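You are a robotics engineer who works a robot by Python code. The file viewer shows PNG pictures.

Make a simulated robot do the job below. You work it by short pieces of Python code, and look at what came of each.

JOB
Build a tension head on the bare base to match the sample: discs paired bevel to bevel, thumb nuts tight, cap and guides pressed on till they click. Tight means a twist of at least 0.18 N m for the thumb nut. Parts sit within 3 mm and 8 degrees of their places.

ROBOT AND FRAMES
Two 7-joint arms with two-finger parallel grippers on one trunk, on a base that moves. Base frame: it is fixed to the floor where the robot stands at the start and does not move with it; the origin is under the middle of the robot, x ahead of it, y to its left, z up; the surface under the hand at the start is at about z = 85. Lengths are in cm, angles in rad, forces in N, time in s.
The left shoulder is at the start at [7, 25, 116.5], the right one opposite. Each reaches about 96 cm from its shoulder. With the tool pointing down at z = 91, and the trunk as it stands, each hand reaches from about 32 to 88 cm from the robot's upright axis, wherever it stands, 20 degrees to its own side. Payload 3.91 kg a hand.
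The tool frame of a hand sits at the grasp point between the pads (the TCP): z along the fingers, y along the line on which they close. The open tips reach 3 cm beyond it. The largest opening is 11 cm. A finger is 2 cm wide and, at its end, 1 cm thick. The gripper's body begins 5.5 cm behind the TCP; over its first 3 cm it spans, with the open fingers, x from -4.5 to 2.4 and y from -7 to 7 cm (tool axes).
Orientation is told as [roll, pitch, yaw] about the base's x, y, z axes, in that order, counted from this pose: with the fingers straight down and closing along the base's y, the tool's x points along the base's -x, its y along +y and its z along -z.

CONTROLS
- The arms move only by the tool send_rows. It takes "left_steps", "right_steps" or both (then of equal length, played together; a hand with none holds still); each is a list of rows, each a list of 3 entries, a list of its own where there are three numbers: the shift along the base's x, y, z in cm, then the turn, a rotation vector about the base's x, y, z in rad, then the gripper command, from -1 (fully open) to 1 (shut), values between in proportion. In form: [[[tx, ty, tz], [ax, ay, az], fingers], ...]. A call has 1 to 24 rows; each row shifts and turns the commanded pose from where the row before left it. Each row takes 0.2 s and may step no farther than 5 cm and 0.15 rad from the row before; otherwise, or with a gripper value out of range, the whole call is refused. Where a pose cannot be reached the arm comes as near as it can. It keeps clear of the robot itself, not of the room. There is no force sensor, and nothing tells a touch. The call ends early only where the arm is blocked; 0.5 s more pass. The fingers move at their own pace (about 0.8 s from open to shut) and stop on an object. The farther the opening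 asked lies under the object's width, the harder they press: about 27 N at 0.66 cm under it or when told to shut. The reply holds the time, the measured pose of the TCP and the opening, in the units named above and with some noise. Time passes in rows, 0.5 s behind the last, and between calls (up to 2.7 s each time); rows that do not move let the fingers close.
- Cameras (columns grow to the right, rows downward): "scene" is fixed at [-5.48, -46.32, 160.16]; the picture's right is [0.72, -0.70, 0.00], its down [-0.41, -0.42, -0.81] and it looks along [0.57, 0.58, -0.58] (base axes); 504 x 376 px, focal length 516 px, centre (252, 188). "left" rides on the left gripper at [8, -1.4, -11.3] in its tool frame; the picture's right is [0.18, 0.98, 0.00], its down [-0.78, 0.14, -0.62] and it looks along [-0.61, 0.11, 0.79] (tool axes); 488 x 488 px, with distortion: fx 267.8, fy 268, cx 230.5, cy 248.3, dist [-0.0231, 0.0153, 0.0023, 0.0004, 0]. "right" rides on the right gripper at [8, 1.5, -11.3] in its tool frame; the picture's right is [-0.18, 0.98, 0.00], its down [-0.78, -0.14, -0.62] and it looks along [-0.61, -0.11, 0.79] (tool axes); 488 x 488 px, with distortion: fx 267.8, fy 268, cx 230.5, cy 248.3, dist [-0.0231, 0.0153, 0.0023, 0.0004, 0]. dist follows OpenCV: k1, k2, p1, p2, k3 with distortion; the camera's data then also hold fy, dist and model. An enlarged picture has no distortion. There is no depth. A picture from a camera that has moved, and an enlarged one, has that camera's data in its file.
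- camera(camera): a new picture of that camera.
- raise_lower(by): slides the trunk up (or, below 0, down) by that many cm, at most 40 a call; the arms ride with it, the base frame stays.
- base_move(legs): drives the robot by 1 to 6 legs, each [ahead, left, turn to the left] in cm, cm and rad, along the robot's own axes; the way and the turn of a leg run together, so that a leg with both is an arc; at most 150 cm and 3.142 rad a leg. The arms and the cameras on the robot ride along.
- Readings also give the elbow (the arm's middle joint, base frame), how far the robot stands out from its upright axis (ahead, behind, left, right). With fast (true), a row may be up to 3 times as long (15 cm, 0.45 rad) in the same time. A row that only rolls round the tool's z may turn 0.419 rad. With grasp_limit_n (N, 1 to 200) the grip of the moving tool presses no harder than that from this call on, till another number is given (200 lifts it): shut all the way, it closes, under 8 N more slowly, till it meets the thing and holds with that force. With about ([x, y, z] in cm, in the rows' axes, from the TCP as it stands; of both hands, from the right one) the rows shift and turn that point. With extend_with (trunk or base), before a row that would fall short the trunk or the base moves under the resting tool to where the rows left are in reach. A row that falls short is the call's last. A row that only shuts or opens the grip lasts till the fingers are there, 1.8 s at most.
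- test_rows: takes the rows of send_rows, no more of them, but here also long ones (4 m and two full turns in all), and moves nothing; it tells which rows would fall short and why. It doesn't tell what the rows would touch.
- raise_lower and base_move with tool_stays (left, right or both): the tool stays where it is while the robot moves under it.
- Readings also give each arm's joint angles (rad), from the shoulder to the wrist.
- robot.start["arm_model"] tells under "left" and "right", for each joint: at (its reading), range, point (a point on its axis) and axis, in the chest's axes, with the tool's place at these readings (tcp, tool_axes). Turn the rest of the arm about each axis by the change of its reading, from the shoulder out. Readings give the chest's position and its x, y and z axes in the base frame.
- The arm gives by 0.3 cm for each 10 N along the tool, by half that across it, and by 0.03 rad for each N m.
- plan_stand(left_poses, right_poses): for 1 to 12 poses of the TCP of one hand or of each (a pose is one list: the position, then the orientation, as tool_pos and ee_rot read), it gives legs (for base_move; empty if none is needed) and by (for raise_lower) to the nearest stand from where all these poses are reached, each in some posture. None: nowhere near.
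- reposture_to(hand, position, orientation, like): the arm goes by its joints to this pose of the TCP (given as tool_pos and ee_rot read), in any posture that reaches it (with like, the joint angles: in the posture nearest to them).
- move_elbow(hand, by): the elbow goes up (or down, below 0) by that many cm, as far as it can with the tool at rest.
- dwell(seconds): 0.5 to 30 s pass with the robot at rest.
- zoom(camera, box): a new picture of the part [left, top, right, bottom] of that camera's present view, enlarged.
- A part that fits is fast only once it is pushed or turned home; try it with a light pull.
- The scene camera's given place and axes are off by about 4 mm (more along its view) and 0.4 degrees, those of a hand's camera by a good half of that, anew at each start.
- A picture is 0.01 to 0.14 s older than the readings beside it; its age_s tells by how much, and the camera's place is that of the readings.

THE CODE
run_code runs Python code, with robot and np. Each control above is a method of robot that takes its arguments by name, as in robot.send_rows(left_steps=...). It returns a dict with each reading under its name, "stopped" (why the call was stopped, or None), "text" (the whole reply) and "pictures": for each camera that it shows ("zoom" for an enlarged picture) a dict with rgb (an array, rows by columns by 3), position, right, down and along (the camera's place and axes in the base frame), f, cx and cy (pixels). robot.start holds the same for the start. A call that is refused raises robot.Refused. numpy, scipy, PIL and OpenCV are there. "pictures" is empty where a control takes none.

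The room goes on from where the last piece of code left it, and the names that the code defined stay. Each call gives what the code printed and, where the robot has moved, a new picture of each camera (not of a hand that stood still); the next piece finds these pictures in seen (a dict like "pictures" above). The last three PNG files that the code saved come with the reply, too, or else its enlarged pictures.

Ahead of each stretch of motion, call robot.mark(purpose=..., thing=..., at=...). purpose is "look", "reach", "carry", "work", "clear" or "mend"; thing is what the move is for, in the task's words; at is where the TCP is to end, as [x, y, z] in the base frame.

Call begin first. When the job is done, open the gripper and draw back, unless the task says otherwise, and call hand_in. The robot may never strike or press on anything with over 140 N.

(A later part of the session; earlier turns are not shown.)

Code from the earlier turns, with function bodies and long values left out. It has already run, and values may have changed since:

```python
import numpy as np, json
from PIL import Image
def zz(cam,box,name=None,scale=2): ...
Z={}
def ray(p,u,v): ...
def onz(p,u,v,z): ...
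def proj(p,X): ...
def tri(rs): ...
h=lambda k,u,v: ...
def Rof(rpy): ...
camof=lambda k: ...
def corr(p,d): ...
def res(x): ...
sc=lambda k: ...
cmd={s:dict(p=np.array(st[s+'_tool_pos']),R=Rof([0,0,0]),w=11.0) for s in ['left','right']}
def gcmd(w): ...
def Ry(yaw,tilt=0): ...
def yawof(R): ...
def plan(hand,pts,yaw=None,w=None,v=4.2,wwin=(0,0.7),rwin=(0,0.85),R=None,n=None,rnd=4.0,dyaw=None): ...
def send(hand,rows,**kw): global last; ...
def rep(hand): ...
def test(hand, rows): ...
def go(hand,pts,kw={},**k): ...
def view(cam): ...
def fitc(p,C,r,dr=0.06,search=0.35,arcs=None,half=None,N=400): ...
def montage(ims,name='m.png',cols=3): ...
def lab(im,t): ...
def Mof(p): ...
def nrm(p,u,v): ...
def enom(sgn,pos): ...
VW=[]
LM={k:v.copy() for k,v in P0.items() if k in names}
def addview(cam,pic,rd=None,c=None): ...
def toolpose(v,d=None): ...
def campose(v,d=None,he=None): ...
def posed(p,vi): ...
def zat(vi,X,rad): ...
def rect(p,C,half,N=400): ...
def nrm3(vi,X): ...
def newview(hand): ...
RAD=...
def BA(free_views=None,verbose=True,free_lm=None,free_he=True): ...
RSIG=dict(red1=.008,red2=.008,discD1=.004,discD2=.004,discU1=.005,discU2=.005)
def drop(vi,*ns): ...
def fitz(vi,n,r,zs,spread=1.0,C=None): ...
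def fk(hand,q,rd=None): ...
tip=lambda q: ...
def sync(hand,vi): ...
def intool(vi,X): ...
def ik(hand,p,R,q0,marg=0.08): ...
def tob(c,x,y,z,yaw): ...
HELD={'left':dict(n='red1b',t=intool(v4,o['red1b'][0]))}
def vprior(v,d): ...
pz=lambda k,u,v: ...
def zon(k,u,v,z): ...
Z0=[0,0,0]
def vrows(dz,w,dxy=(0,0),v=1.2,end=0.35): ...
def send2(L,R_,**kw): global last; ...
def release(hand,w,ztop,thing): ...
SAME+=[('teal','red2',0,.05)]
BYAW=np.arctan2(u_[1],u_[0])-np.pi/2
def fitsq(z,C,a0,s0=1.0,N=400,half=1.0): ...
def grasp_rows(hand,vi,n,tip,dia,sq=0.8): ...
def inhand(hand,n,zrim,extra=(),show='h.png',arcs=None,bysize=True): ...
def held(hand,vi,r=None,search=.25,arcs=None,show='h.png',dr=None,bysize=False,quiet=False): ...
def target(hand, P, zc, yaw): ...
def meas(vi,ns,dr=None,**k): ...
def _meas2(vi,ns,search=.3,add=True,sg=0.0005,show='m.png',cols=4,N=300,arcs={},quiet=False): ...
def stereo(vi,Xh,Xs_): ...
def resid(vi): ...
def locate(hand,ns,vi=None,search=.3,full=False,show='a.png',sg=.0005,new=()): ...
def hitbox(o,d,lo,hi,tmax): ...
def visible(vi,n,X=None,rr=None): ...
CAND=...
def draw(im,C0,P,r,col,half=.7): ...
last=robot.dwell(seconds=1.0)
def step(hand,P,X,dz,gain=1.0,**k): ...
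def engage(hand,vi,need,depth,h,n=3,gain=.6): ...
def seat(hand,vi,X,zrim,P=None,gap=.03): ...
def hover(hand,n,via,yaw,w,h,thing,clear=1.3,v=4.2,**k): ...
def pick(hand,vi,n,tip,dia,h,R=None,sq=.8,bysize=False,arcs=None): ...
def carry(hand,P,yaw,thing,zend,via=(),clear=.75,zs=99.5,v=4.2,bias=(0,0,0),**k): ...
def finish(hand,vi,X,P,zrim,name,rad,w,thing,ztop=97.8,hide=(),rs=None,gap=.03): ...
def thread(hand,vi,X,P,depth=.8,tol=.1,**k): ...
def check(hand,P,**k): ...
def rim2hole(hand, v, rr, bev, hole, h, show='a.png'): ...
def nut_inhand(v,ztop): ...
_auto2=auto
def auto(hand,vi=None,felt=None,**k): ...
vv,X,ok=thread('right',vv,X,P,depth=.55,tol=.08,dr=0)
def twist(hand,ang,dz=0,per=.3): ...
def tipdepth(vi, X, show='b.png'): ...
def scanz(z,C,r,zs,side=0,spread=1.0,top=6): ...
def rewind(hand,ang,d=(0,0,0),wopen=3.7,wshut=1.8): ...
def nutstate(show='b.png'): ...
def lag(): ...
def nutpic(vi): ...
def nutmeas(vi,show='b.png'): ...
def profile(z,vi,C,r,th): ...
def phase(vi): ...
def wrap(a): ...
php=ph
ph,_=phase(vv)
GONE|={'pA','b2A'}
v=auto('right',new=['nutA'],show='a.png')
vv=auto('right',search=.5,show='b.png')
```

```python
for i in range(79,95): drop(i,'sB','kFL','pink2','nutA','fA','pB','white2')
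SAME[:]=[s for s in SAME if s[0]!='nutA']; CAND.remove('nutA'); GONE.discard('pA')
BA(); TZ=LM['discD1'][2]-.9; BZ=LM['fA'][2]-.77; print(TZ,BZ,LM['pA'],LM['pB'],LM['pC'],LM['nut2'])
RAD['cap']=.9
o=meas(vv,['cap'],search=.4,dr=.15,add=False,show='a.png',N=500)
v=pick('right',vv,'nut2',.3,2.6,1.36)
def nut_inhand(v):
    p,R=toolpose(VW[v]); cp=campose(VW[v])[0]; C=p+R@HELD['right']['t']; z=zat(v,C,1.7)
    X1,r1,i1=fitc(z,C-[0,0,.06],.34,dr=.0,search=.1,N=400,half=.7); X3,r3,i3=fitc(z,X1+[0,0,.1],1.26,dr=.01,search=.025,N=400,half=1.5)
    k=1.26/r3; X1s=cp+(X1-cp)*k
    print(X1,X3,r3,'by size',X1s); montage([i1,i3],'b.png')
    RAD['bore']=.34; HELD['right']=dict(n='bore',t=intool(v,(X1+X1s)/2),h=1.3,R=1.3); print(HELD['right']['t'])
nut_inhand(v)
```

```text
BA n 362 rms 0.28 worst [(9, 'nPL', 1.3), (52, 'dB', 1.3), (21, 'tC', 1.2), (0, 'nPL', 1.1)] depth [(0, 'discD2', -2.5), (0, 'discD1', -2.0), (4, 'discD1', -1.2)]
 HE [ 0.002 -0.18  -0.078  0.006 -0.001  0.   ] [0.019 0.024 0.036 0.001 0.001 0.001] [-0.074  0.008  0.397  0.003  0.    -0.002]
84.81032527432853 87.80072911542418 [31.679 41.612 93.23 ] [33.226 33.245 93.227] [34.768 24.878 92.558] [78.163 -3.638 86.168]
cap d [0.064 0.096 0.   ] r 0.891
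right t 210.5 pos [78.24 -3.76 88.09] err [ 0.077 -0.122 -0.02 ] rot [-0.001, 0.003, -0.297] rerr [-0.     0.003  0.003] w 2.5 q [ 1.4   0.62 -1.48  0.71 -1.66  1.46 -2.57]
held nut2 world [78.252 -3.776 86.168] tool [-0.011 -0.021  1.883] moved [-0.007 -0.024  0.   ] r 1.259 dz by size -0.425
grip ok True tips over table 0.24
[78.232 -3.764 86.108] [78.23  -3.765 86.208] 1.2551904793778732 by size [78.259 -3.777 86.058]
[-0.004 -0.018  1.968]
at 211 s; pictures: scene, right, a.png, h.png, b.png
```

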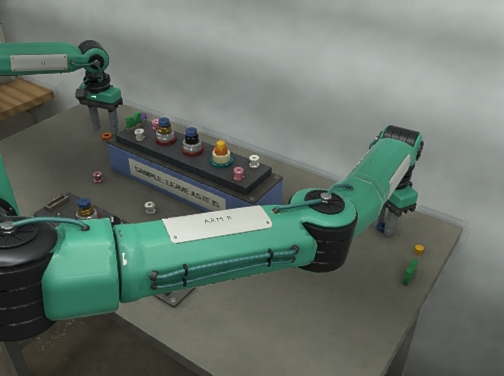

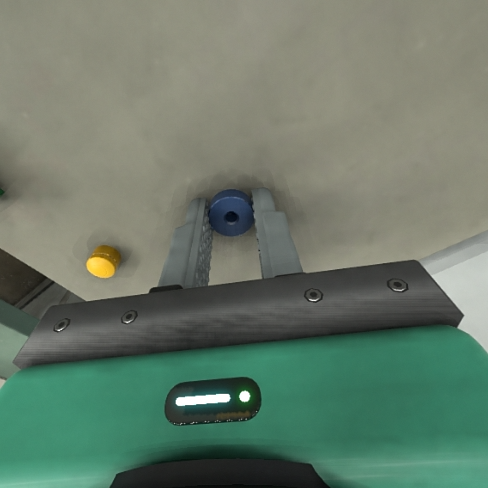

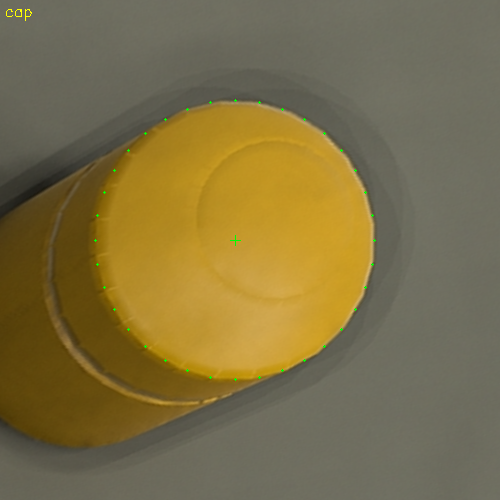

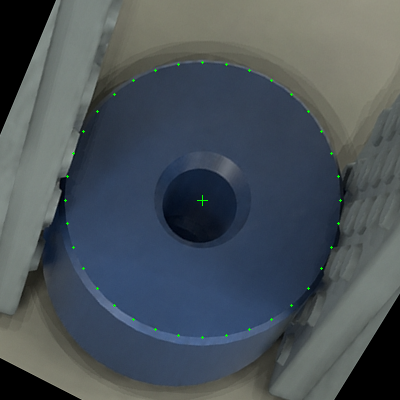

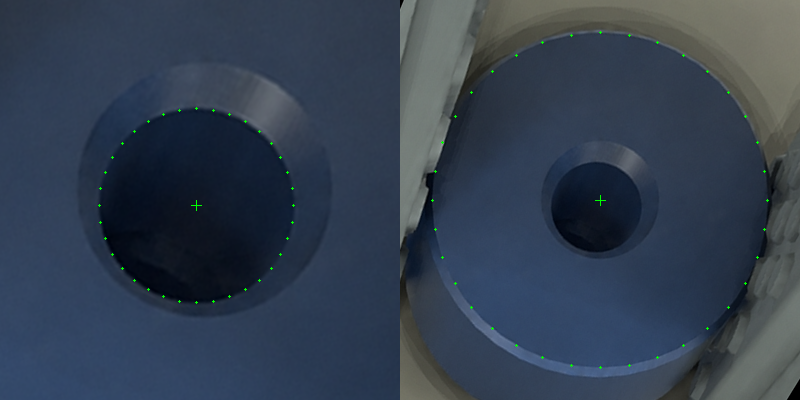

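```python
HELD['right']['t']=np.array([-.016,-.018,1.99])
P=LM['pB']; tg=target('right',P,P[2]+.8+1.3,1.6); p=cmd['right']['p']
rows=plan('right',[[p[0]-1,p[1],100],[48,10,100.5],[tg[0]+.2,tg[1]-.3,100.5],tg+[.0,.1,0]],yaw=1.6,rnd=5,rwin=(.15,.85))
m=[]
for i in range(0,len(rows),3):
    ch=rows[i:i+3]; m.append([np.sum([c[0] for c in ch],0).tolist(),np.sum([c[1] for c in ch],0).tolist(),ch[-1][2]])
m+=[[[0,0,-1.6],Z0,m[-1][2]]]+[[Z0,[0,0,-.7],m[-1][2]]]*8
t=robot.test_rows(right_steps=m)['text']; print(t); assert 'every row' in t
robot.mark(purpose='carry',thing='second thumb nut',at=[33.2,33.2,95.6])
send('right',rows)
GONE.add('sB'); FELT='fB'
vv,X=check('right',P,dr=0)
```

```text
every row is in reach
right t 215.9 pos [33.19 33.41 97.29] err [-0.018  0.081 -0.027] rot [0.005, 0.003, 1.602] rerr [-0.003  0.005  0.002] w 2.45 q [ 1.5   0.36 -1.51  2.13 -1.61  1.64 -2.79]
 view 97 {'pink1': 0.3, 'white2': 0.2} d [ 0.031 -0.072 -0.033]
  with fB {'pink1': 0.1, 'white2': 0.3, 'fB': 0.4}
held bore world [33.226 33.345 95.269] tool [-0.017 -0.019  1.99 ] moved [-0.001 -0.001 -0.   ] r 0.340 dz by size 0.000
off [-0.001 -0.099 -2.042]
at 216 s; pictures: scene, right, a.png, h.png
```

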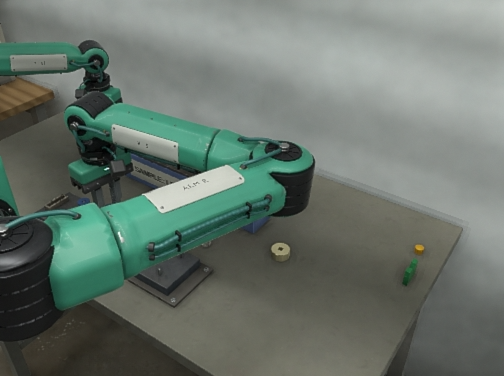

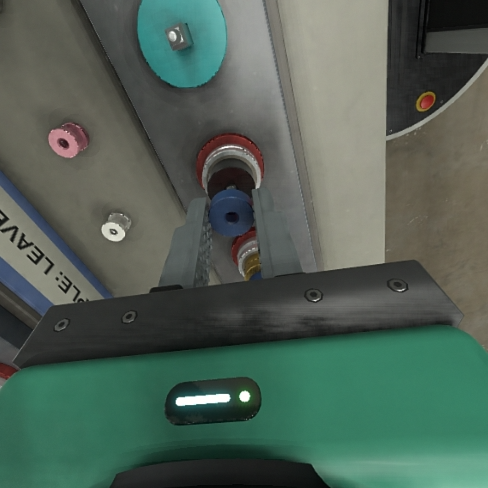

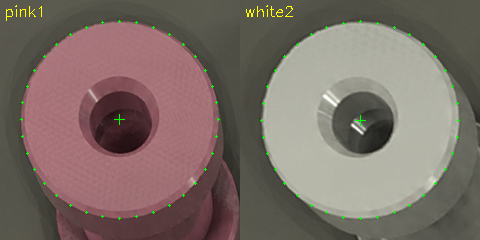

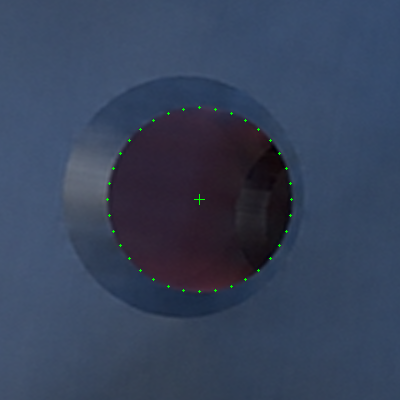

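```python
EXTRA={}
def auto(hand,vi=None,**k):
    vi=_auto2(hand,vi,**k); did=False
    for f,(sp,sg_) in EXTRA.items():
        a=np.arctan2(*(campose(VW[vi])[0]-LM[f])[[1,0]])
        arcs={} if sp is None else {f:[(a+sp[0],a+sp[1])]}
        rs=RSIG.pop(f,None)
        o=meas(vi,[f],search=.08,dr=0,show=None,quiet=True,arcs=arcs,sg=sg_); did=True
        if rs: RSIG[f]=rs
    if did: BA(free_views=[vi],free_lm=[],free_he=False,verbose=False); print('  with extra',{k:round(v,1) for k,v in resid(vi).items()})
    return vi
RAD['pC']=.135
EXTRA={'fB':((-1.45,1.45),.001),'tC':(None,.0005),'pC':(None,.0007)}
auto('right',vv,show=None); meas(vv,['tC','pC'],search=.08,dr=0,add=False,show='a.png'); X,t=held('right',vv,dr=0,show=None); print(P-X)
assert max(resid(vv).values())<2
vv,X,ok=thread('right',vv,X,P,depth=.9,tol=.08,dr=0); print(ok,'depth',P[2]-(X[2]-1.3))
```

```text
view 97 {'fB': 0.5, 'pink1': 0.1, 'white2': 0.3} d [ 0.027 -0.077 -0.031]
  with extra {'pink1': 0.9, 'white2': 0.4, 'fB': 0.2, 'tC': 1.8, 'pC': 6.7}
tC d [ 0.008 -0.006  0.   ] r 2.600
pC d [-0.059  0.001  0.   ] r 0.135
held bore world [33.229 33.315 95.295] tool [-0.017 -0.019  1.99 ] moved [0. 0. 0.] r 0.340 dz by size 0.000
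[-0.003 -0.07  -2.068]
Traceback (most recent call last):
  File "code94", line 16, in <module>
    assert max(resid(vv).values())<2
           ^^^^^^^^^^^^^^^^^^^^^^^^^
AssertionError
at 216 s; pictures: a.png
```

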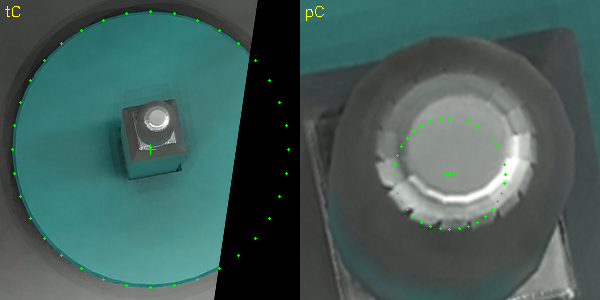

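```python
drop(vv,'pC'); EXTRA.pop('pC')
auto('right',vv,show=None); X,t=held('right',vv,dr=0,show=None); print(P-X)
vv,X,ok=thread('right',vv,X,P,depth=.9,tol=.08,dr=0); print(ok,'depth',P[2]-(X[2]-1.3))
```

```text
view 97 {'fB': 0.3, 'tC': 0.5, 'pink1': 0.6, 'white2': 0.5} d [ 0.017 -0.091 -0.015]
  with extra {'pink1': 0.8, 'white2': 0.5, 'fB': 0.3, 'tC': 0.6}
held bore world [33.215 33.327 95.289] tool [-0.017 -0.019  1.99 ] moved [0. 0. 0.] r 0.340 dz by size 0.000
[ 0.01  -0.082 -2.062]
right t 216.8 pos [33.15 33.34 96.8 ] err [-0.065  0.069 -0.005] rot [0.005, 0.003, 1.602] rerr [-0.003  0.005  0.002] w 2.45 q [ 1.49  0.36 -1.52  2.13 -1.62  1.64 -2.79]
 view 98 {'pink1': 0.4, 'white2': 0.6} d [ 0.127 -0.115  0.112]
  with extra {'pink1': 0.8, 'white2': 1.0, 'fB': 0.3, 'tC': 0.8}
  asked [ 0.007 -0.057 -0.512] got [ 0.058 -0.122 -0.346] off [-0.048  0.04  -1.716] slip [-0.  0. -0.]
right t 217.9 pos [33.17 33.36 95.44] err [-0.067  0.145 -0.177] rot [0.0, 0.001, 1.602] rerr [-0.001 -0.     0.002] w 2.45 q [ 1.47  0.36 -1.54  2.14 -1.65  1.62 -2.79]
 view 99 {'pink1': 0.4, 'white2': 0.4} d [ 0.043 -0.036  0.061]
  with extra {'pink1': 0.4, 'white2': 0.5, 'fB': 0.3, 'tC': 0.5}
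held bore world [33.223 33.329 93.526] tool [-0.025 -0.018  1.99 ] moved [-0.008  0.001 -0.   ] r 0.340 dz by size -0.000
off [ 0.003 -0.084 -0.298] short -0.10
True depth 1.0015819899047216
at 218 s; pictures: scene, right, h.png
```

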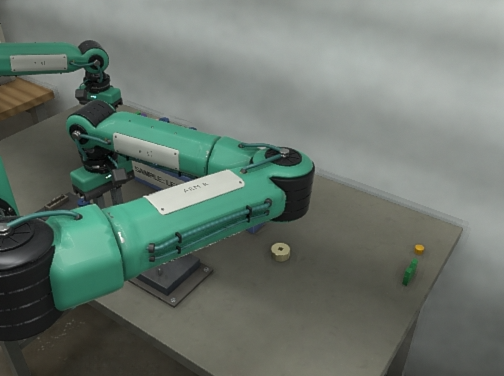

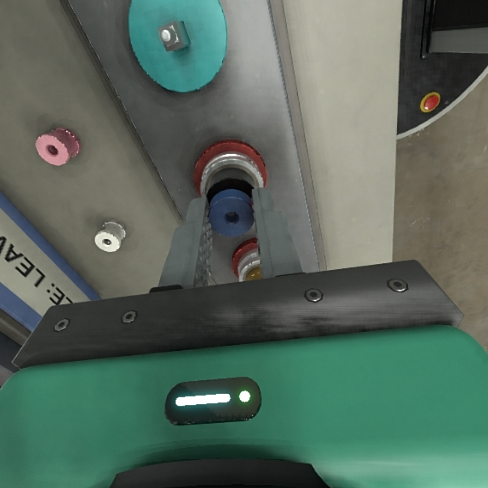

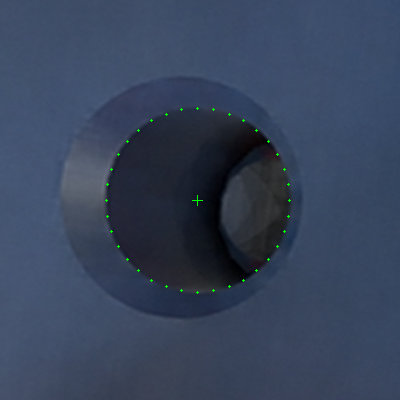

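```python
print(tipdepth(vv,X,'a.png')); sync('right',vv); HELD['right']['t']=np.array([.055,-.018,1.86])
robot.mark(purpose='work',thing='second thumb nut',at=[33.2,33.2,95.3])
twist('right',-5.65,0,per=.41)
def tipnow():
    vi=newview('right'); p,R=toolpose(VW[vi]); C=p+R@HELD['right']['t']; z=zat(vi,C,1.0)
    Xb,rb,im2=fitc(z,C+[0,0,.1],.44,dr=0,search=.25,half=.9); C=Xb-[0,0,.1]; HELD['right']['t']=intool(vi,C); Image.fromarray(im2).save('c.png')
    print('t',HELD['right']['t']); return vi,tipdepth(vi,C)
vv,d=tipnow()
```

```text
tip along 0.278 across -0.000 -> depth 0.839
0.8391176504421141
right t 221.2 pos [33.12 33.31 95.5 ] err [-0.085  0.004 -0.016] rot [0.003, -0.002, 2.231] rerr [-0.     0.004 -0.002] w 2.45 q [ 1.31  0.35 -1.39  2.14 -1.73  1.77  2.84]
["right joints allow a turn about the tool's z of: [0.175, -5.76]"]
t [ 0.044 -0.004  1.86 ]
tip along 0.231 across -0.001 -> depth 0.920
at 221 s; pictures: scene, right, a.png, c.png, b.png
```

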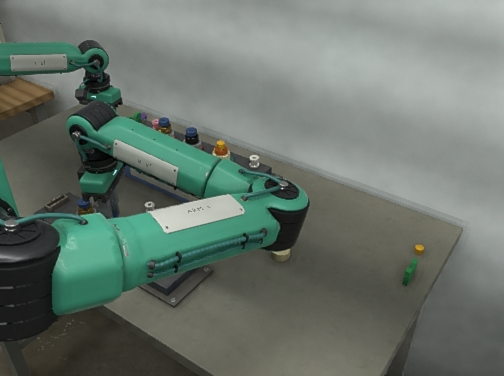

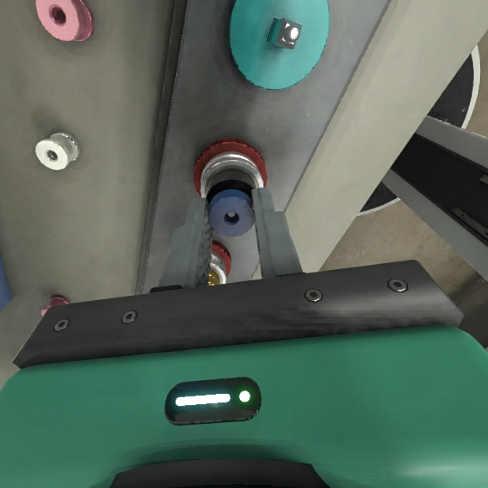

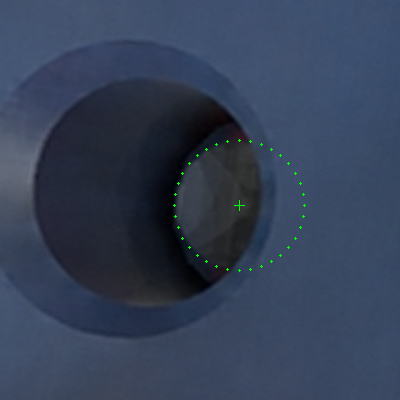

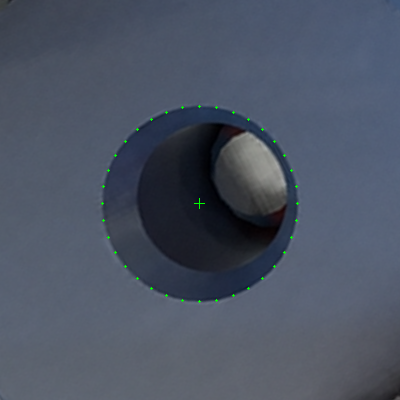

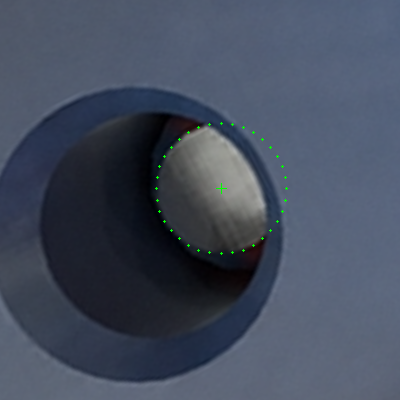

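```python
for i in range(3):
    rewind('right',5.65); HELD['right']['t'][2]+=.08
    twist('right',-5.65,0,per=.41)
    dp=d; vv,d=tipnow(); print('elbow',last['right_elbow'])
    if last['stopped'] or d-dp<.05: print('check'); break
```

```text
right t 225.4 pos [33.06 33.18 95.49] err [-0.145 -0.126 -0.026] rot [0.003, 0.003, 1.599] rerr [-0.003  0.003 -0.001] w 2.5 q [ 1.5   0.37 -1.56  2.14 -1.64  1.59 -2.79]
right t 228.7 pos [33.29 33.19 95.39] err [ 0.085 -0.116 -0.126] rot [-0.003, -0.002, 2.23] rerr [ 0.003 -0.001 -0.003] w 2.45 q [ 1.31  0.35 -1.39  2.14 -1.74  1.77  2.84]
["right joints allow a turn about the tool's z of: [0.175, -5.76]"]
t [-0.137 -0.014  1.94 ]
tip along 0.181 across -0.001 -> depth 1.008
elbow [43.78, -1.94, 107.33]
right t 233.1 pos [33.13 33.37 95.66] err [-0.075  0.064  0.144] rot [0.0, 0.004, 1.602] rerr [-0.004 -0.     0.002] w 2.5 q [ 1.5   0.36 -1.57  2.13 -1.64  1.59 -2.79]
right t 236.3 pos [33.16 33.3  95.54] err [-0.045 -0.006  0.024] rot [0.002, 0.0, 2.235] rerr [-0.001  0.002  0.002] w 2.5 q [ 1.32  0.35 -1.4   2.14 -1.72  1.77  2.84]
["right joints allow a turn about the tool's z of: [0.175, -5.76]"]
t [-0.045 -0.004  2.02 ]
tip along 0.123 across 0.002 -> depth 1.096
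elbow [44.01, -1.67, 107.71]
right t 240.5 pos [33.15 33.24 95.61] err [-0.055 -0.066  0.094] rot [0.002, 0.0, 1.602] rerr [-0.     0.002  0.002] w 2.5 q [ 1.5   0.37 -1.57  2.13 -1.64  1.59 -2.79]
right t 243.8 pos [33.14 33.22 95.47] err [-0.065 -0.086 -0.046] rot [0.002, 0.0, 2.231] rerr [-0.001  0.002 -0.002] w 2.46 q [ 1.32  0.35 -1.4   2.14 -1.73  1.76  2.84]
["right joints allow a turn about the tool's z of: [0.175, -5.76]"]
t [-0.062 -0.008  2.1  ]
tip along 0.067 across 0.000 -> depth 1.188
elbow [43.49, -1.45, 107.73]
at 244 s; pictures: scene, c.png, b.png
```

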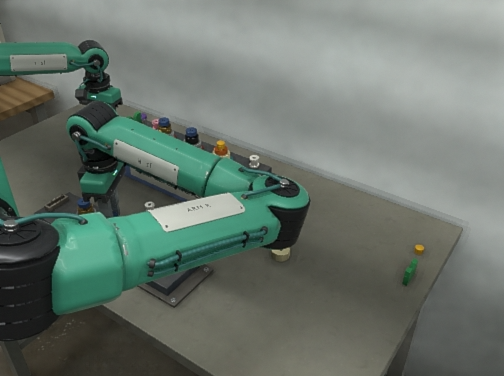

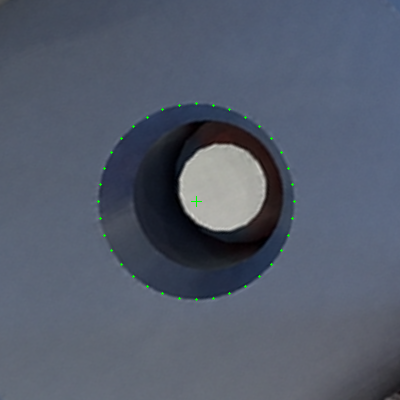

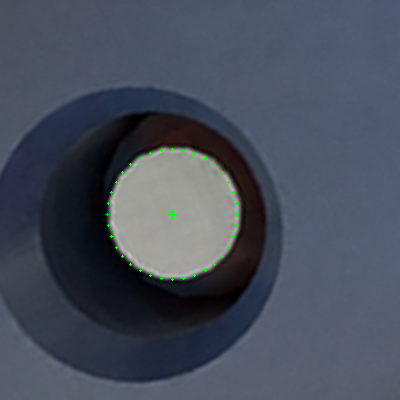

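```python
rewind('right',5.65,wshut=1.2); HELD['right']['t'][2]+=.04
twist('right',-3.1,0,per=.31); print('lag',lag())
vv,d=tipnow(); PH=[]; ph,_=phase(vv); d0=nutmeas(vv,'a.png')
for i in range(3):
    php=ph; twist('right',-.55,0,per=.19); print('lag',lag())
    vv=newview('right'); ph,_=phase(vv); d1=nutmeas(vv); print('dphase',wrap(ph-php),'advance',np.mean(d1)-np.mean(d0))
    if abs(wrap(ph-php))>1.5 and np.mean(d1)-np.mean(d0)<.004: break
    d0=d1
```

```text
right t 248.1 pos [33.08 33.4  95.39] err [-0.125  0.094 -0.126] rot [0.002, -0.002, 1.602] rerr [0.002 0.002 0.002] w 2.46 q [ 1.5   0.37 -1.58  2.13 -1.64  1.58 -2.79]
right t 250.5 pos [33.04 33.16 95.32] err [-0.165 -0.146 -0.196] rot [-0.003, -0.001, -1.499] rerr [-0.001  0.003  0.001] w 2.46 q [ 1.44  0.36 -1.5   2.14 -1.66  1.66  0.3 ]
["right joints allow a turn about the tool's z of: [2.793, -3.316]"]
lag 0.0009984991666636635
t [ 0.007 -0.012  2.14 ]
tip along 0.037 across 0.000 -> depth 1.239
facet amp 0.0008 phase 0.10 t [ 0.007 -0.013  2.14 ]
depth by bore 1.229 by bevel 1.226 across 0.000
right t 251.5 pos [33.26 33.36 95.48] err [ 0.055  0.054 -0.036] rot [-0.005, -0.001, -2.04] rerr [0.001 0.005 0.01 ] w 2.49 q [ 1.42  0.36 -1.48  2.14 -1.67  1.67  0.84]
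["right joints allow a turn about the tool's z of: [2.094, -3.84]"]
lag 0.009997478333255776
facet amp 0.0007 phase -1.41 t [-0.112 -0.009  2.141]
depth by bore 1.223 by bevel 1.223 across 0.000
dphase -1.5165221744118587 advance -0.004769732280048622
at 251 s; pictures: scene, right, c.png, a.png, b.png
```

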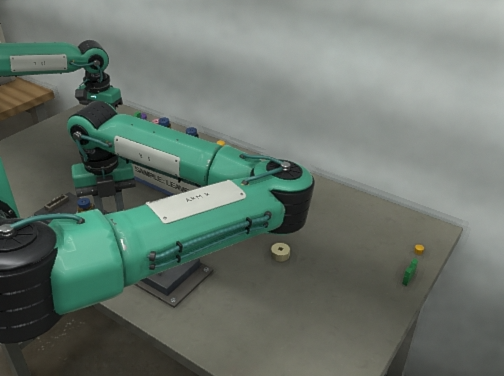

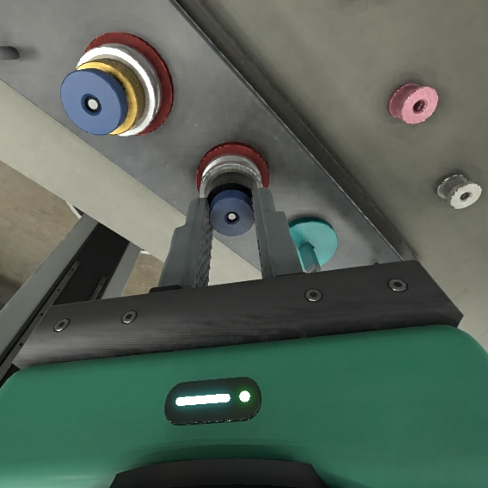

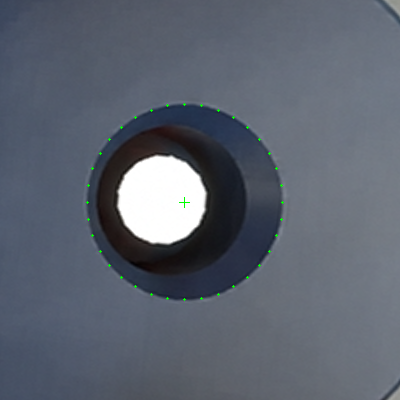

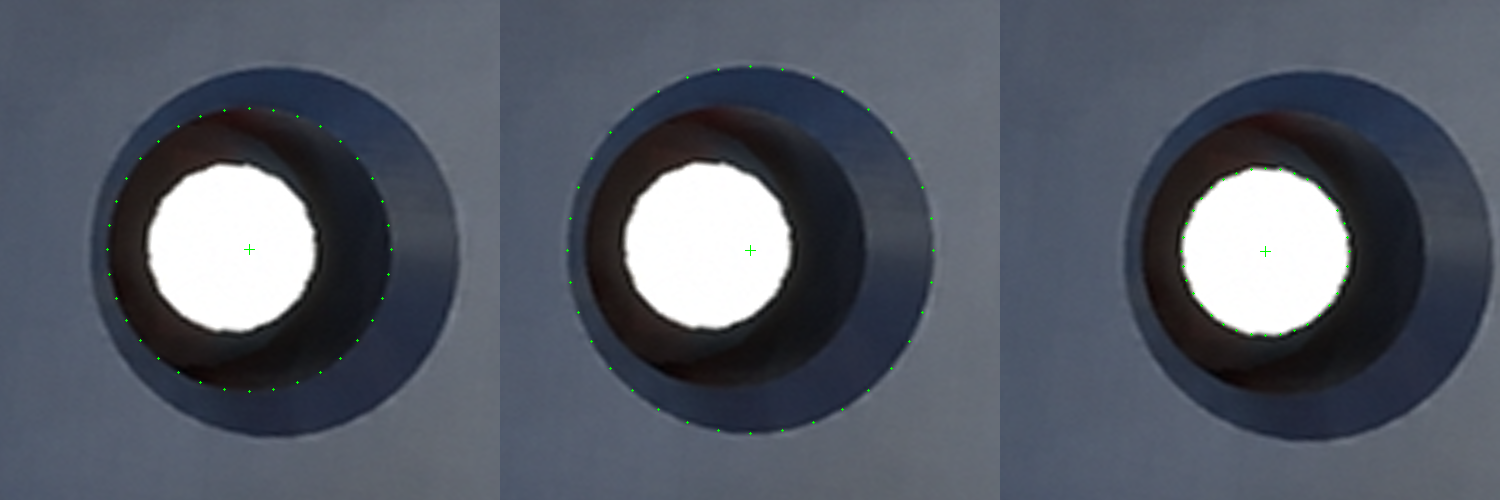

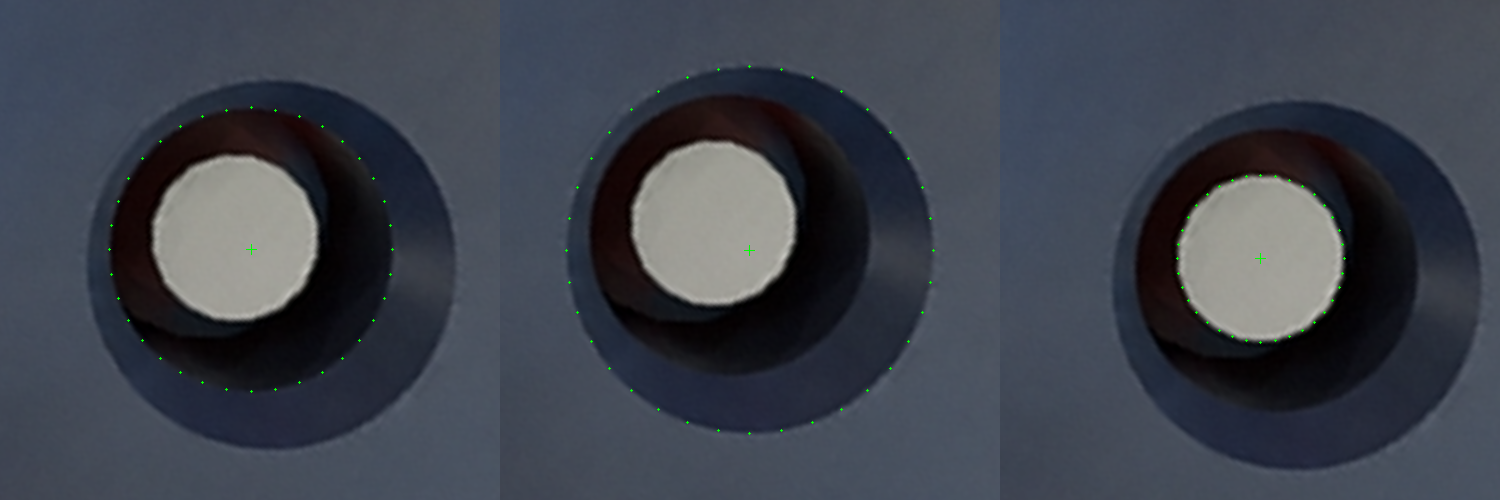

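```python
cmd['right']['p']=np.array(last['right_tool_pos'])
release('right',4.0,98.3,'second thumb nut'); HELD['right']=None; EXTRA={}
v=auto('right',show='a.png'); sync('right',v)
hover('right','cream',[[35.5,27,100],[47,9,100]],0.0,5.4,1.8,'cream wheel')
vv=auto('right',search=.5,show='b.png'); print(toolpose(VW[vv])[0],LM['cream'])
z=zat(vv,LM['cream'],1.3); Xs,a,s,im=fitsq(z,LM['cream']+[0,0,.02],.35); print(Xs,a,np.degrees(a),s); Image.fromarray(im).save('c.png')
```

```text
right t 253.0 pos [33.31 33.27 98.27] err [ 0.05 -0.09 -0.03] rot [-0.003, -0.002, -2.049] rerr [-0.     0.004  0.001] w 3.97 q [ 1.46  0.36 -1.44  2.14 -1.61  1.7   0.86]
 view 106 {'pA': 0.4, 'pB': 0.9, 'pink1': 0.9, 'white1': 0.1} d [ 0.017  0.022 -0.068]
right t 258.0 pos [56.    6.86 91.04] err [-0.058 -0.102  0.13 ] rot [-0.002, 0.005, 0.003] rerr [-0.002  0.005  0.003] w 5.38 q [ 1.33  0.96 -1.42  1.8  -1.72  1.55 -2.13]
 view 107 {'cream': 0.1} d [ 0.007  0.005 -0.017]
[56.007  6.865 91.023] [56.058  6.962 86.606]
[56.075  6.956 86.626] 0.3772077814049648 21.612413873997816 1.0410867808431528
at 258 s; pictures: scene, right, a.png, b.png, c.png
```

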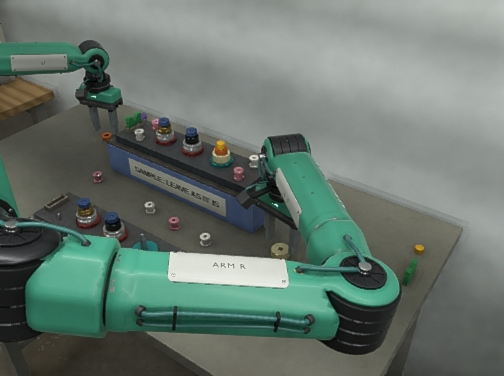

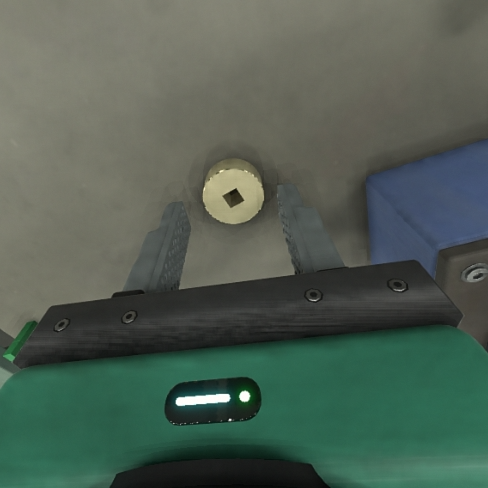

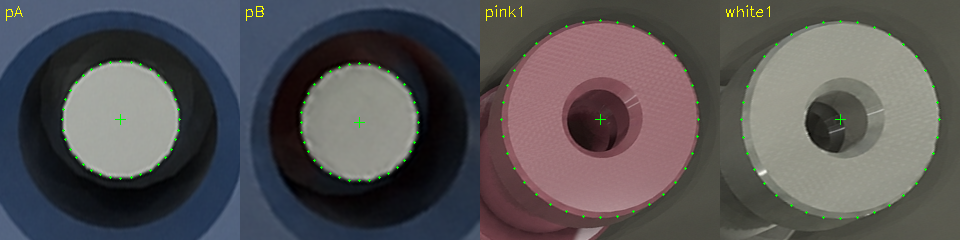

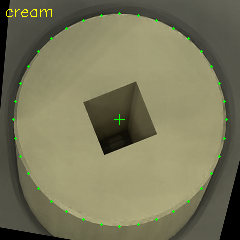

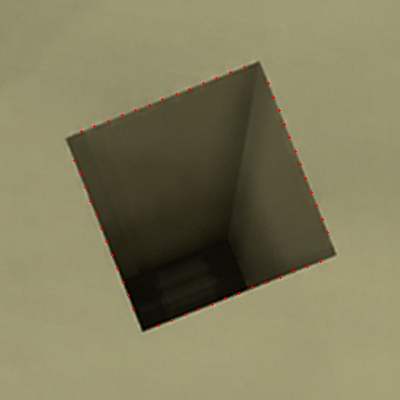

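```python
print(last['right_elbow'])
v=pick('right',vv,'cream',.6,4.0,1.8)
p,R=toolpose(VW[v]); C=p+R@HELD['right']['t']; z=zat(v,C,2.4); cp=campose(VW[v])[0]
X1,r1,i1=fitc(z,C,1.96,dr=.015,search=.05,half=2.2); Xs,a,s,i2=fitsq(z,X1,.37,1.04); print(X1,r1,Xs,a,s); montage([i1,i2],'b.png')
k=.5*(1.96/r1+1.04/s); print(k); Xs=cp+(Xs-cp)*(1+.5*(k-1))
HELD['right']=dict(n='cream',t=intool(v,Xs),h=1.8,R=2.0); print(HELD['right']['t'])
yawC=yawof(R)+(BYAW-a); print(yawC)
carry('right',LM['pC'],yawC,'cream wheel',BZ+2.6,via=[[46,12,100]],clear=.6,zs=100)
def heldsq(hand,vi):
    p,R=toolpose(VW[vi]); C=p+R@HELD[hand]['t']; z=zat(vi,C,1.2); Xs,a,s,im=fitsq(z,C,BYAW,1.04); Image.fromarray(im).save('h.png')
    print('square',Xs,'turn off %.3f'%(a-BYAW),'side %.3f'%s,'slip',intool(vi,Xs)-HELD[hand]['t']); return Xs,a-BYAW
vv=auto('right'); X,da=heldsq('right',vv); print('off',LM['pC']-X)
```

```text
[34.33, -23.49, 111.28]
right t 260.0 pos [56.09  7.1  88.44] err [0.032 0.138 0.03 ] rot [0.003, 0.002, 0.003] rerr [0.003 0.002 0.003] w 3.78 q [ 1.29  0.96 -1.44  1.78 -1.75  1.51 -2.14]
held cream world [56.096  7.064 86.606] tool [ 0.026 -0.     1.82 ] moved [0.028 0.006 0.   ] r 1.946 dz by size -0.095
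grip ok True tips over table 0.62
[56.094  7.061 86.606] 1.9449519980548264 [56.129  7.054 86.606] 0.3736035088108118 1.039865297019356
1.0039332458729255
[-0.022 -0.014  1.845]
-0.18770549192662245
right t 262.7 pos [34.64 24.85 96.94] err [-0.109 -0.046  0.137] rot [-0.003, 0.003, -0.183] rerr [-0.002  0.004  0.005] w 3.78 q [ 1.42  0.6  -1.44  2.27 -1.64  1.69 -1.12]
 view 109 {'pB': 0.6, 'kNR': 0.4, 'white2': 0.7} d [-0.009  0.088  0.001]
square [34.646 24.916 95.096] turn off 0.007 side 1.044 slip [-0.003  0.001 -0.   ]
off [ 0.122 -0.037 -2.538]
at 263 s; pictures: scene, right, b.png, a.png, h.png
```

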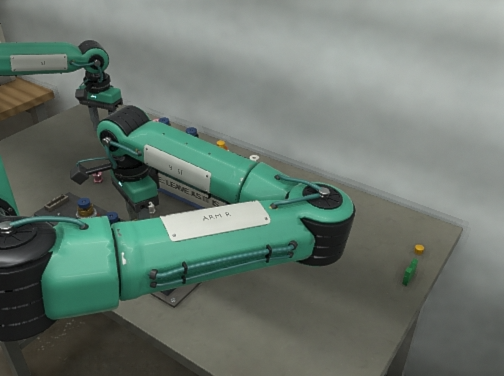

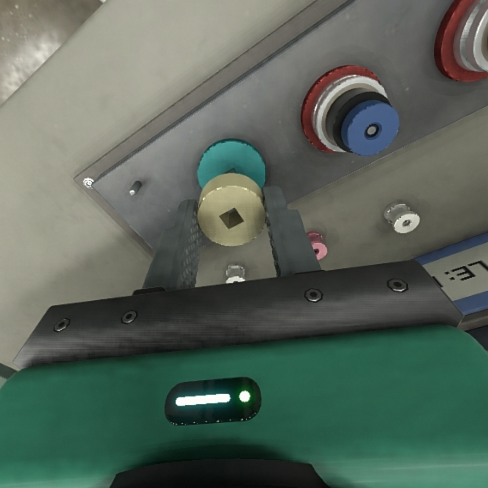

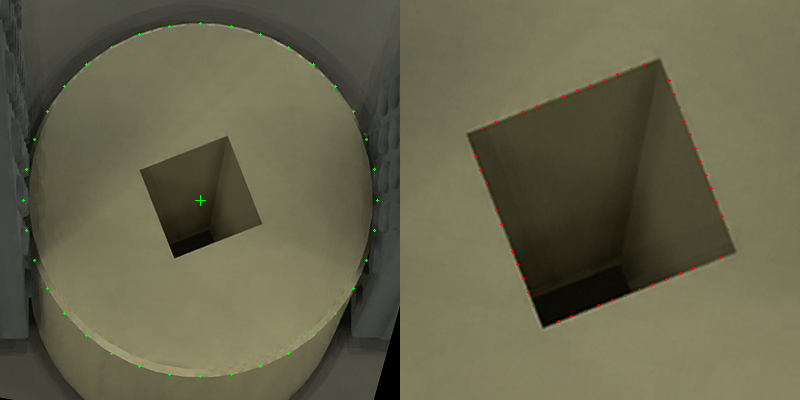

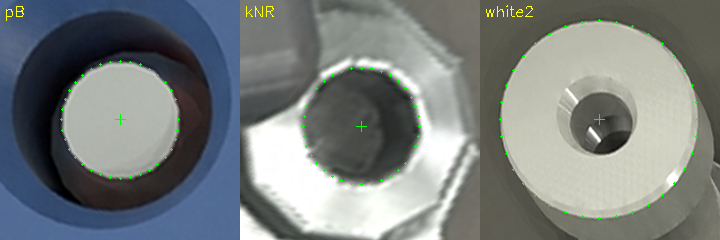

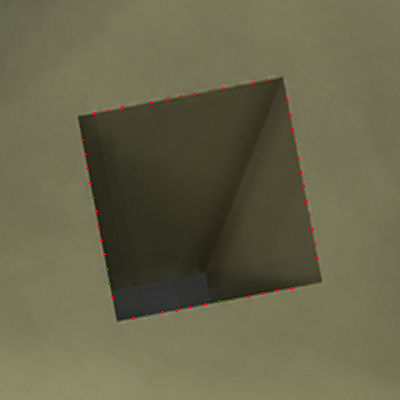

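```python
EXTRA={'tC':((-1.2,1.2),.001)}
P=LM['pC']+[.02,0,0]; w=cmd['right']['w']; g=gcmd(w); need=P-X; dz=P[2]-.6-(X[2]-1.8); sync('right',vv)
send('right',[[[need[0]*.75,need[1]*.75,dz*.3],[0,0,-da*.7],g],[[0,0,dz*.4],Z0,g],[[0,0,dz*.3],Z0,g]])
vv=auto('right',show=None); X,da=heldsq('right',vv); need=P-X; print('off',need)
assert np.linalg.norm(need[:2])<.16
engage('right',vv,need,1.7,1.8,gain=.6)
vv=auto('right',show=None); X,da=heldsq('right',vv); print('off',P-X,'depth',P[2]-X[2]+1.8)
```

```text
right t 263.8 pos [34.67 24.95 95.5 ] err [-0.068  0.04  -0.103] rot [-0.003, 0.005, -0.192] rerr [-0.002  0.005  0.001] w 3.78 q [ 1.39  0.6  -1.46  2.26 -1.68  1.67 -1.12]
 view 110 {'pB': 0.5, 'kNR': 0.5, 'white2': 0.8} d [ 0.067 -0.055 -0.062]
  with extra {'pB': 0.5, 'kNR': 0.7, 'white2': 0.8, 'tC': 0.5}
square [34.75  24.873 93.594] turn off -0.002 side 1.043 slip [-0.003  0.002 -0.   ]
off [ 0.038  0.005 -1.036]
right t 264.8 pos [34.79 24.83 94.42] err [ 0.031 -0.067 -0.083] rot [-0.003, 0.005, -0.192] rerr [-0.002  0.005  0.001] w 3.78 q [ 1.38  0.61 -1.47  2.26 -1.7   1.66 -1.12]
 view 111 {'pB': 0.4, 'white2': 0.8} d [-0.046  0.02   0.068]
  with extra {'pB': 0.3, 'white2': 0.6, 'tC': 0.5}
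square [34.749 24.821 92.66 ] turn off -0.002 side 1.043 slip [-0.004  0.001 -0.   ]
off [ 0.039  0.057 -0.102] depth 1.6984138181104556
at 265 s; pictures: scene, right, h.png
```

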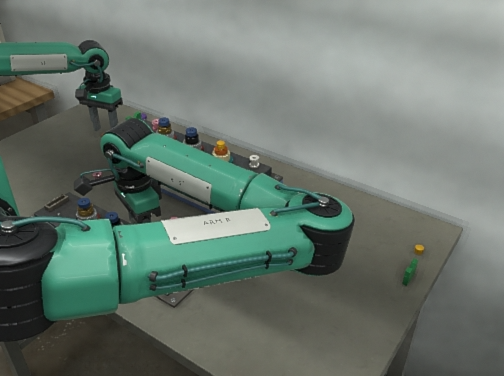

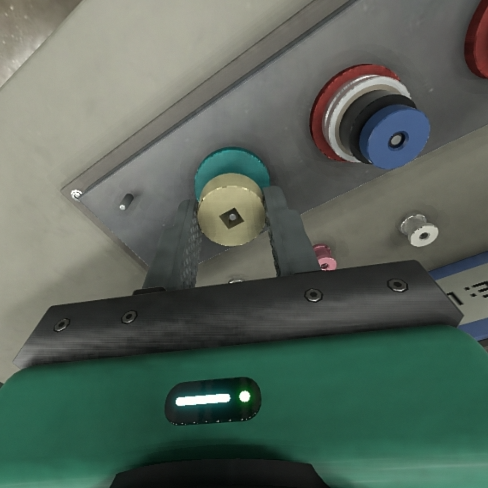

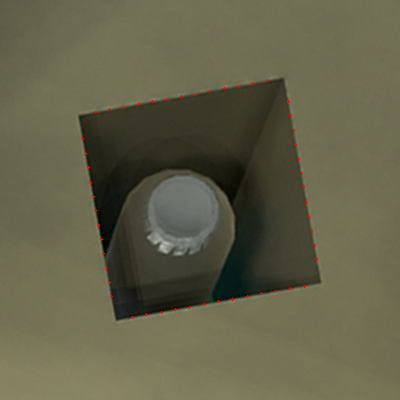

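```python
EXTRA={}
v=finish('right',vv,X,P,BZ+2.6,'cC',1.96,5.2,'cream wheel',hide=['tC'],gap=0,ztop=97.3)
assert abs(LM['cC'][2]-BZ-2.6)<.15
vRc=v
vl=newview('left'); BA(free_views=[vl],free_lm=[],free_he=False,verbose=False)
SAME[:]=[s for s in SAME if s[0]!='orange']+[('orange','discD1',.17,.04)]
o=meas(vl,['orange'],search=.5,dr=.04,show='b.png',N=500); BA(free_views=[vl],free_lm=['orange'],free_he=False); print(LM['orange'],toolpose(VW[vl])[0])
print(' sample C:',scanz(Z['s2'],np.r_[LM['Scap'][:2],99],1.5,np.arange(98,100,.01),top=3),scanz(Z['s2'],np.r_[LM['Scap'][:2],99],.9,np.arange(99,101.2,.01),top=5),scanz(Z['s2'],np.r_[LM['Scap'][:2],99],2.0,np.arange(96.3,98.8,.01),top=3))
```

```text
right t 265.7 pos [34.79 24.87 92.13] err [ 0.035 -0.    -0.116] rot [-0.003, 0.005, -0.192] rerr [-0.002  0.005  0.001] w 3.78 q [ 1.34  0.61 -1.5   2.26 -1.76  1.64 -1.13]
right t 267.3 pos [34.57 24.87 97.2 ] err [-0.185 -0.    -0.1  ] rot [-0.001, 0.004, -0.192] rerr [-0.     0.004  0.001] w 5.16 q [ 1.41  0.6  -1.43  2.27 -1.64  1.7  -1.11]
 view 112 {'pB': 0.4, 'kNR': 0.4, 'white2': 0.5} d [ 0.005 -0.009 -0.035]
cC d [-0.068 -0.051  0.   ] r 1.944
placed cC [34.727 24.825 90.383] vs [34.788 24.878 90.401]
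orange d [0.095 0.042 0.   ] r 1.490
BA n 2 rms 0.34 worst [(0, 'orange', 0.7), (113, 'orange', 0.2)] depth []
[56.672 74.971 85.894] [56.551 74.556 90.478]
 sample C: [(98.48, 0.55), (99.47, 0.44), (99.59, 0.41)] [(99.1, 0.39), (99.2, 0.41), (99.57, 0.44), (99.68, 0.52), (100.91, 0.38)] [(96.71, 0.61), (98.39, 0.41), (98.53, 0.36)]
at 267 s; pictures: scene, right, a.png, n.png, b.png
```

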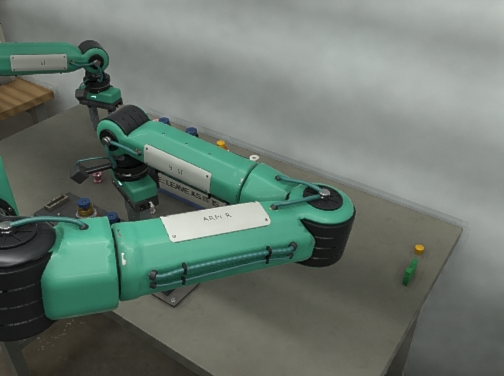

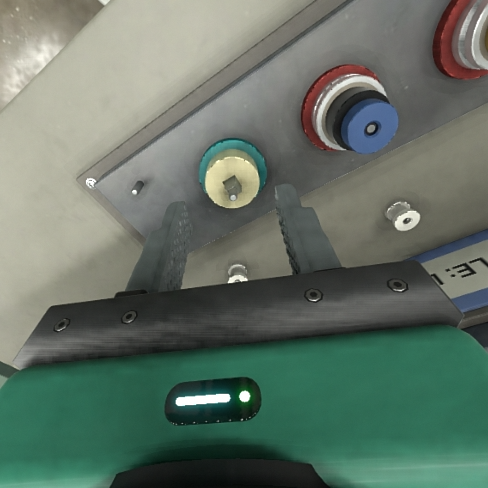

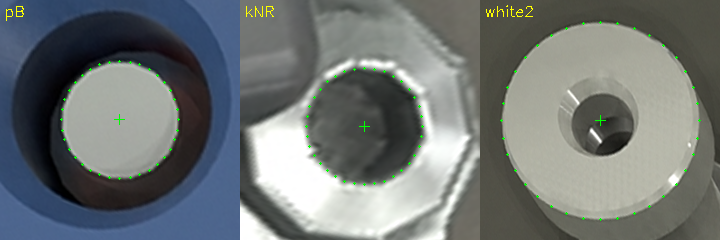

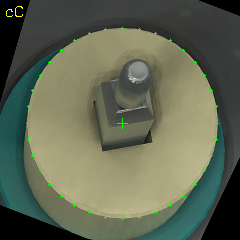

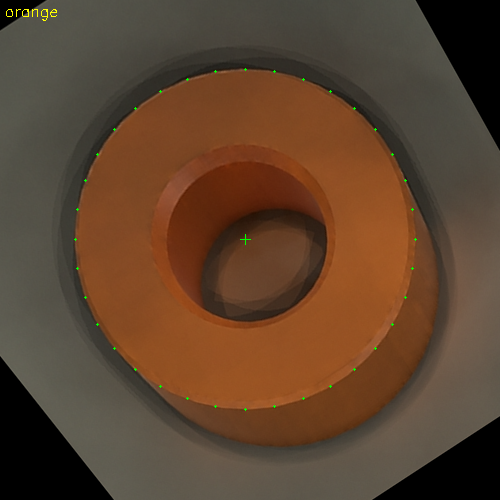

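```python
LM['cap']=np.array([77.68,-12.92,86.13]); sync('right',vRc)
Pc=LM['cap']
Rr=plan('right',[[36.5,20,99.5],[50,6,99.5],[Pc[0],Pc[1],97],[Pc[0],Pc[1],TZ+1.4+1.3+3]],yaw=-.5,w=3.2,rnd=5)
L=grasp_rows('left',vl,'orange',.25,3.0); L=[[Z0,Z0,gcmd(cmd['left']['w'])]]*(len(Rr)-len(L))+L
t=robot.test_rows(left_steps=L,right_steps=Rr)['text']; print(len(Rr),t); assert 'every row' in t
robot.mark(purpose='reach',thing='orange ring and cap',at=[56.7,75.0,88.1])
send2(L,Rr); GONE.add('orange')
vl=newview('left'); BA(free_views=[vl],free_lm=[],free_he=False,verbose=False)
p,R=toolpose(VW[vl]); HELD['left']=dict(n='orange',t=R.T@(np.r_[p[:2],TZ+1.06]-p),h=1.06,R=1.5)
X,t=held('left',vl,search=.35); HELD['left']['t']=t
d=rim2hole('left',vl,1.5,.04,.8,1.1,'b.png'); sync('left',vl)
```

```text
18 every row is in reach
left t 272.2 pos [56.91 75.27 88.08] err [0.238 0.299 0.02 ] rot [0.004, 0.004, 0.401] rerr [0.002 0.005 0.001] w 2.88 q [ 1.49  0.76 -1.67  1.23 -1.57  1.4  -2.45]
right t 272.2 pos [ 77.75 -12.97  90.84] err [ 0.07 -0.05  0.33] rot [0.0, 0.002, -0.501] rerr [ 0.001  0.002 -0.001] w 3.26 q [ 1.43  0.71 -1.41  0.64 -1.69  1.52 -2.53]
held orange world [56.766 75.171 85.87 ] tool [ 0.093 -0.001  2.226] moved [0.101 0.008 0.   ] r 1.494 dz by size -0.057
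rim [56.767 75.168 85.87 ] r 1.493 by size [56.799 75.19  85.806] hole [56.854 75.186 85.846] r 0.777
[ 0.007 -0.022  2.25 ]
at 272 s; pictures: scene, right, left, h.png, b.png
```

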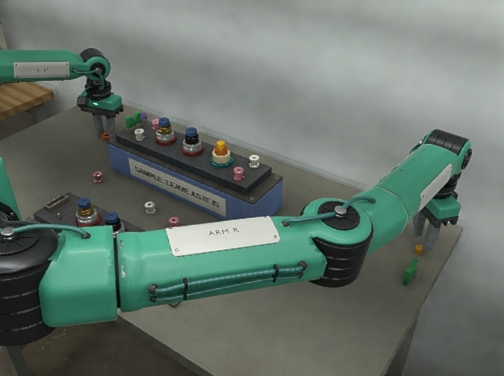

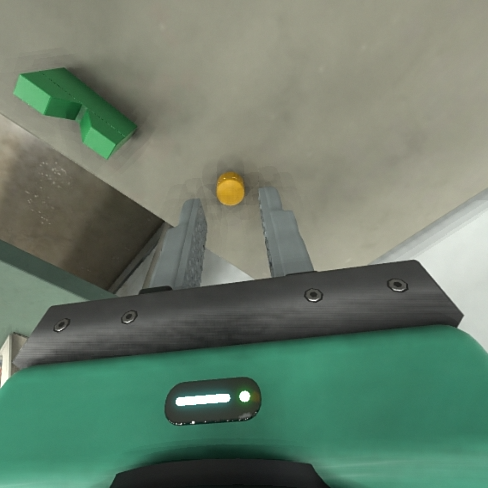

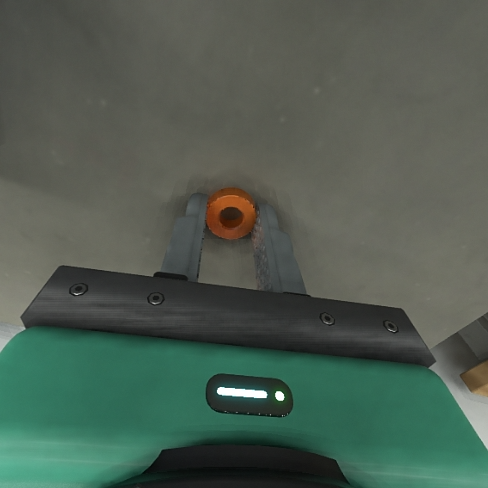

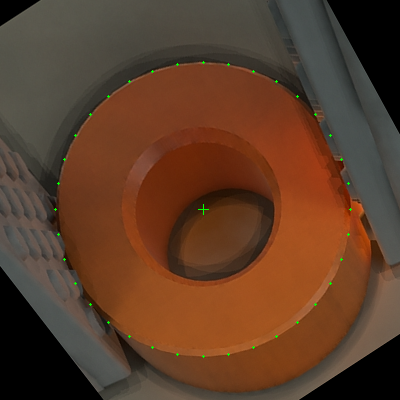

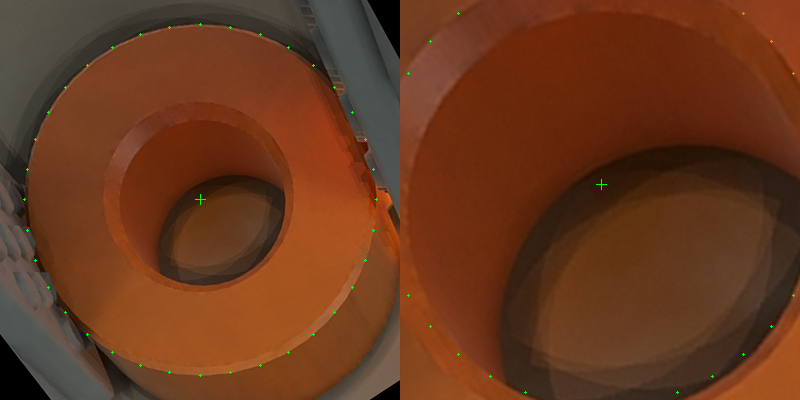

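```python
RAD['orange']=1.496
HELD['left']=dict(n='orange',t=intool(vl,np.array([56.783,75.179,85.84])),h=1.06,R=1.5)
P=LM['pC']+[.0,0,0]
carry('left',P,.4,'orange ring',BZ+3.66,via=[[44,62,100.5]],clear=.6,zs=100.5)
vl,X=check('left',P,dr=0)
w=cmd['left']['w']; g=gcmd(w); need=P-X; dz=P[2]-.6-(X[2]-1.06); sync('left',vl)
send('left',[[[need[0]*.75,need[1]*.75,dz*.2],Z0,g],[[0,0,dz*.45],Z0,g],[[0,0,dz*.35],Z0,g]])
vl=auto('left',show=None); X,t=held('left',vl,dr=0); print('off',P-X)
```

```text
left t 277.1 pos [34.52 25.24 96.41] err [-0.316  0.332 -0.065] rot [0.004, 0.004, 0.401] rerr [0.002 0.005 0.001] w 2.88 q [ 1.63  0.11 -1.64  1.94 -1.54  1.49 -1.1 ]
 view 115 {'pA': 0.2, 'pB': 0.2, 'kNR': 0.4, 'kFR': 0.4, 'white1': 0.2} d [ 0.079 -0.06  -0.042]
held orange world [34.52  25.155 94.112] tool [0.076 0.001 2.256] moved [0.001 0.001 0.   ] r 1.496 dz by size -0.000
off [ 0.248 -0.277 -1.553]
left t 278.0 pos [34.94 24.94 95.26] err [ 0.156 -0.032 -0.015] rot [0.004, 0.004, 0.401] rerr [0.002 0.005 0.001] w 2.88 q [ 1.61  0.11 -1.66  1.93 -1.56  1.48 -1.1 ]
 view 116 {'pA': 0.2, 'pB': 0.0, 'kNR': 0.3, 'kFR': 0.3} d [-0.001 -0.005  0.031]
held orange world [34.864 24.91  93.035] tool [0.073 0.001 2.256] moved [-0.002 -0.    -0.   ] r 1.496 dz by size 0.000
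off [-0.096 -0.032 -0.476]
at 278 s; pictures: scene, left, a.png, h.png
```

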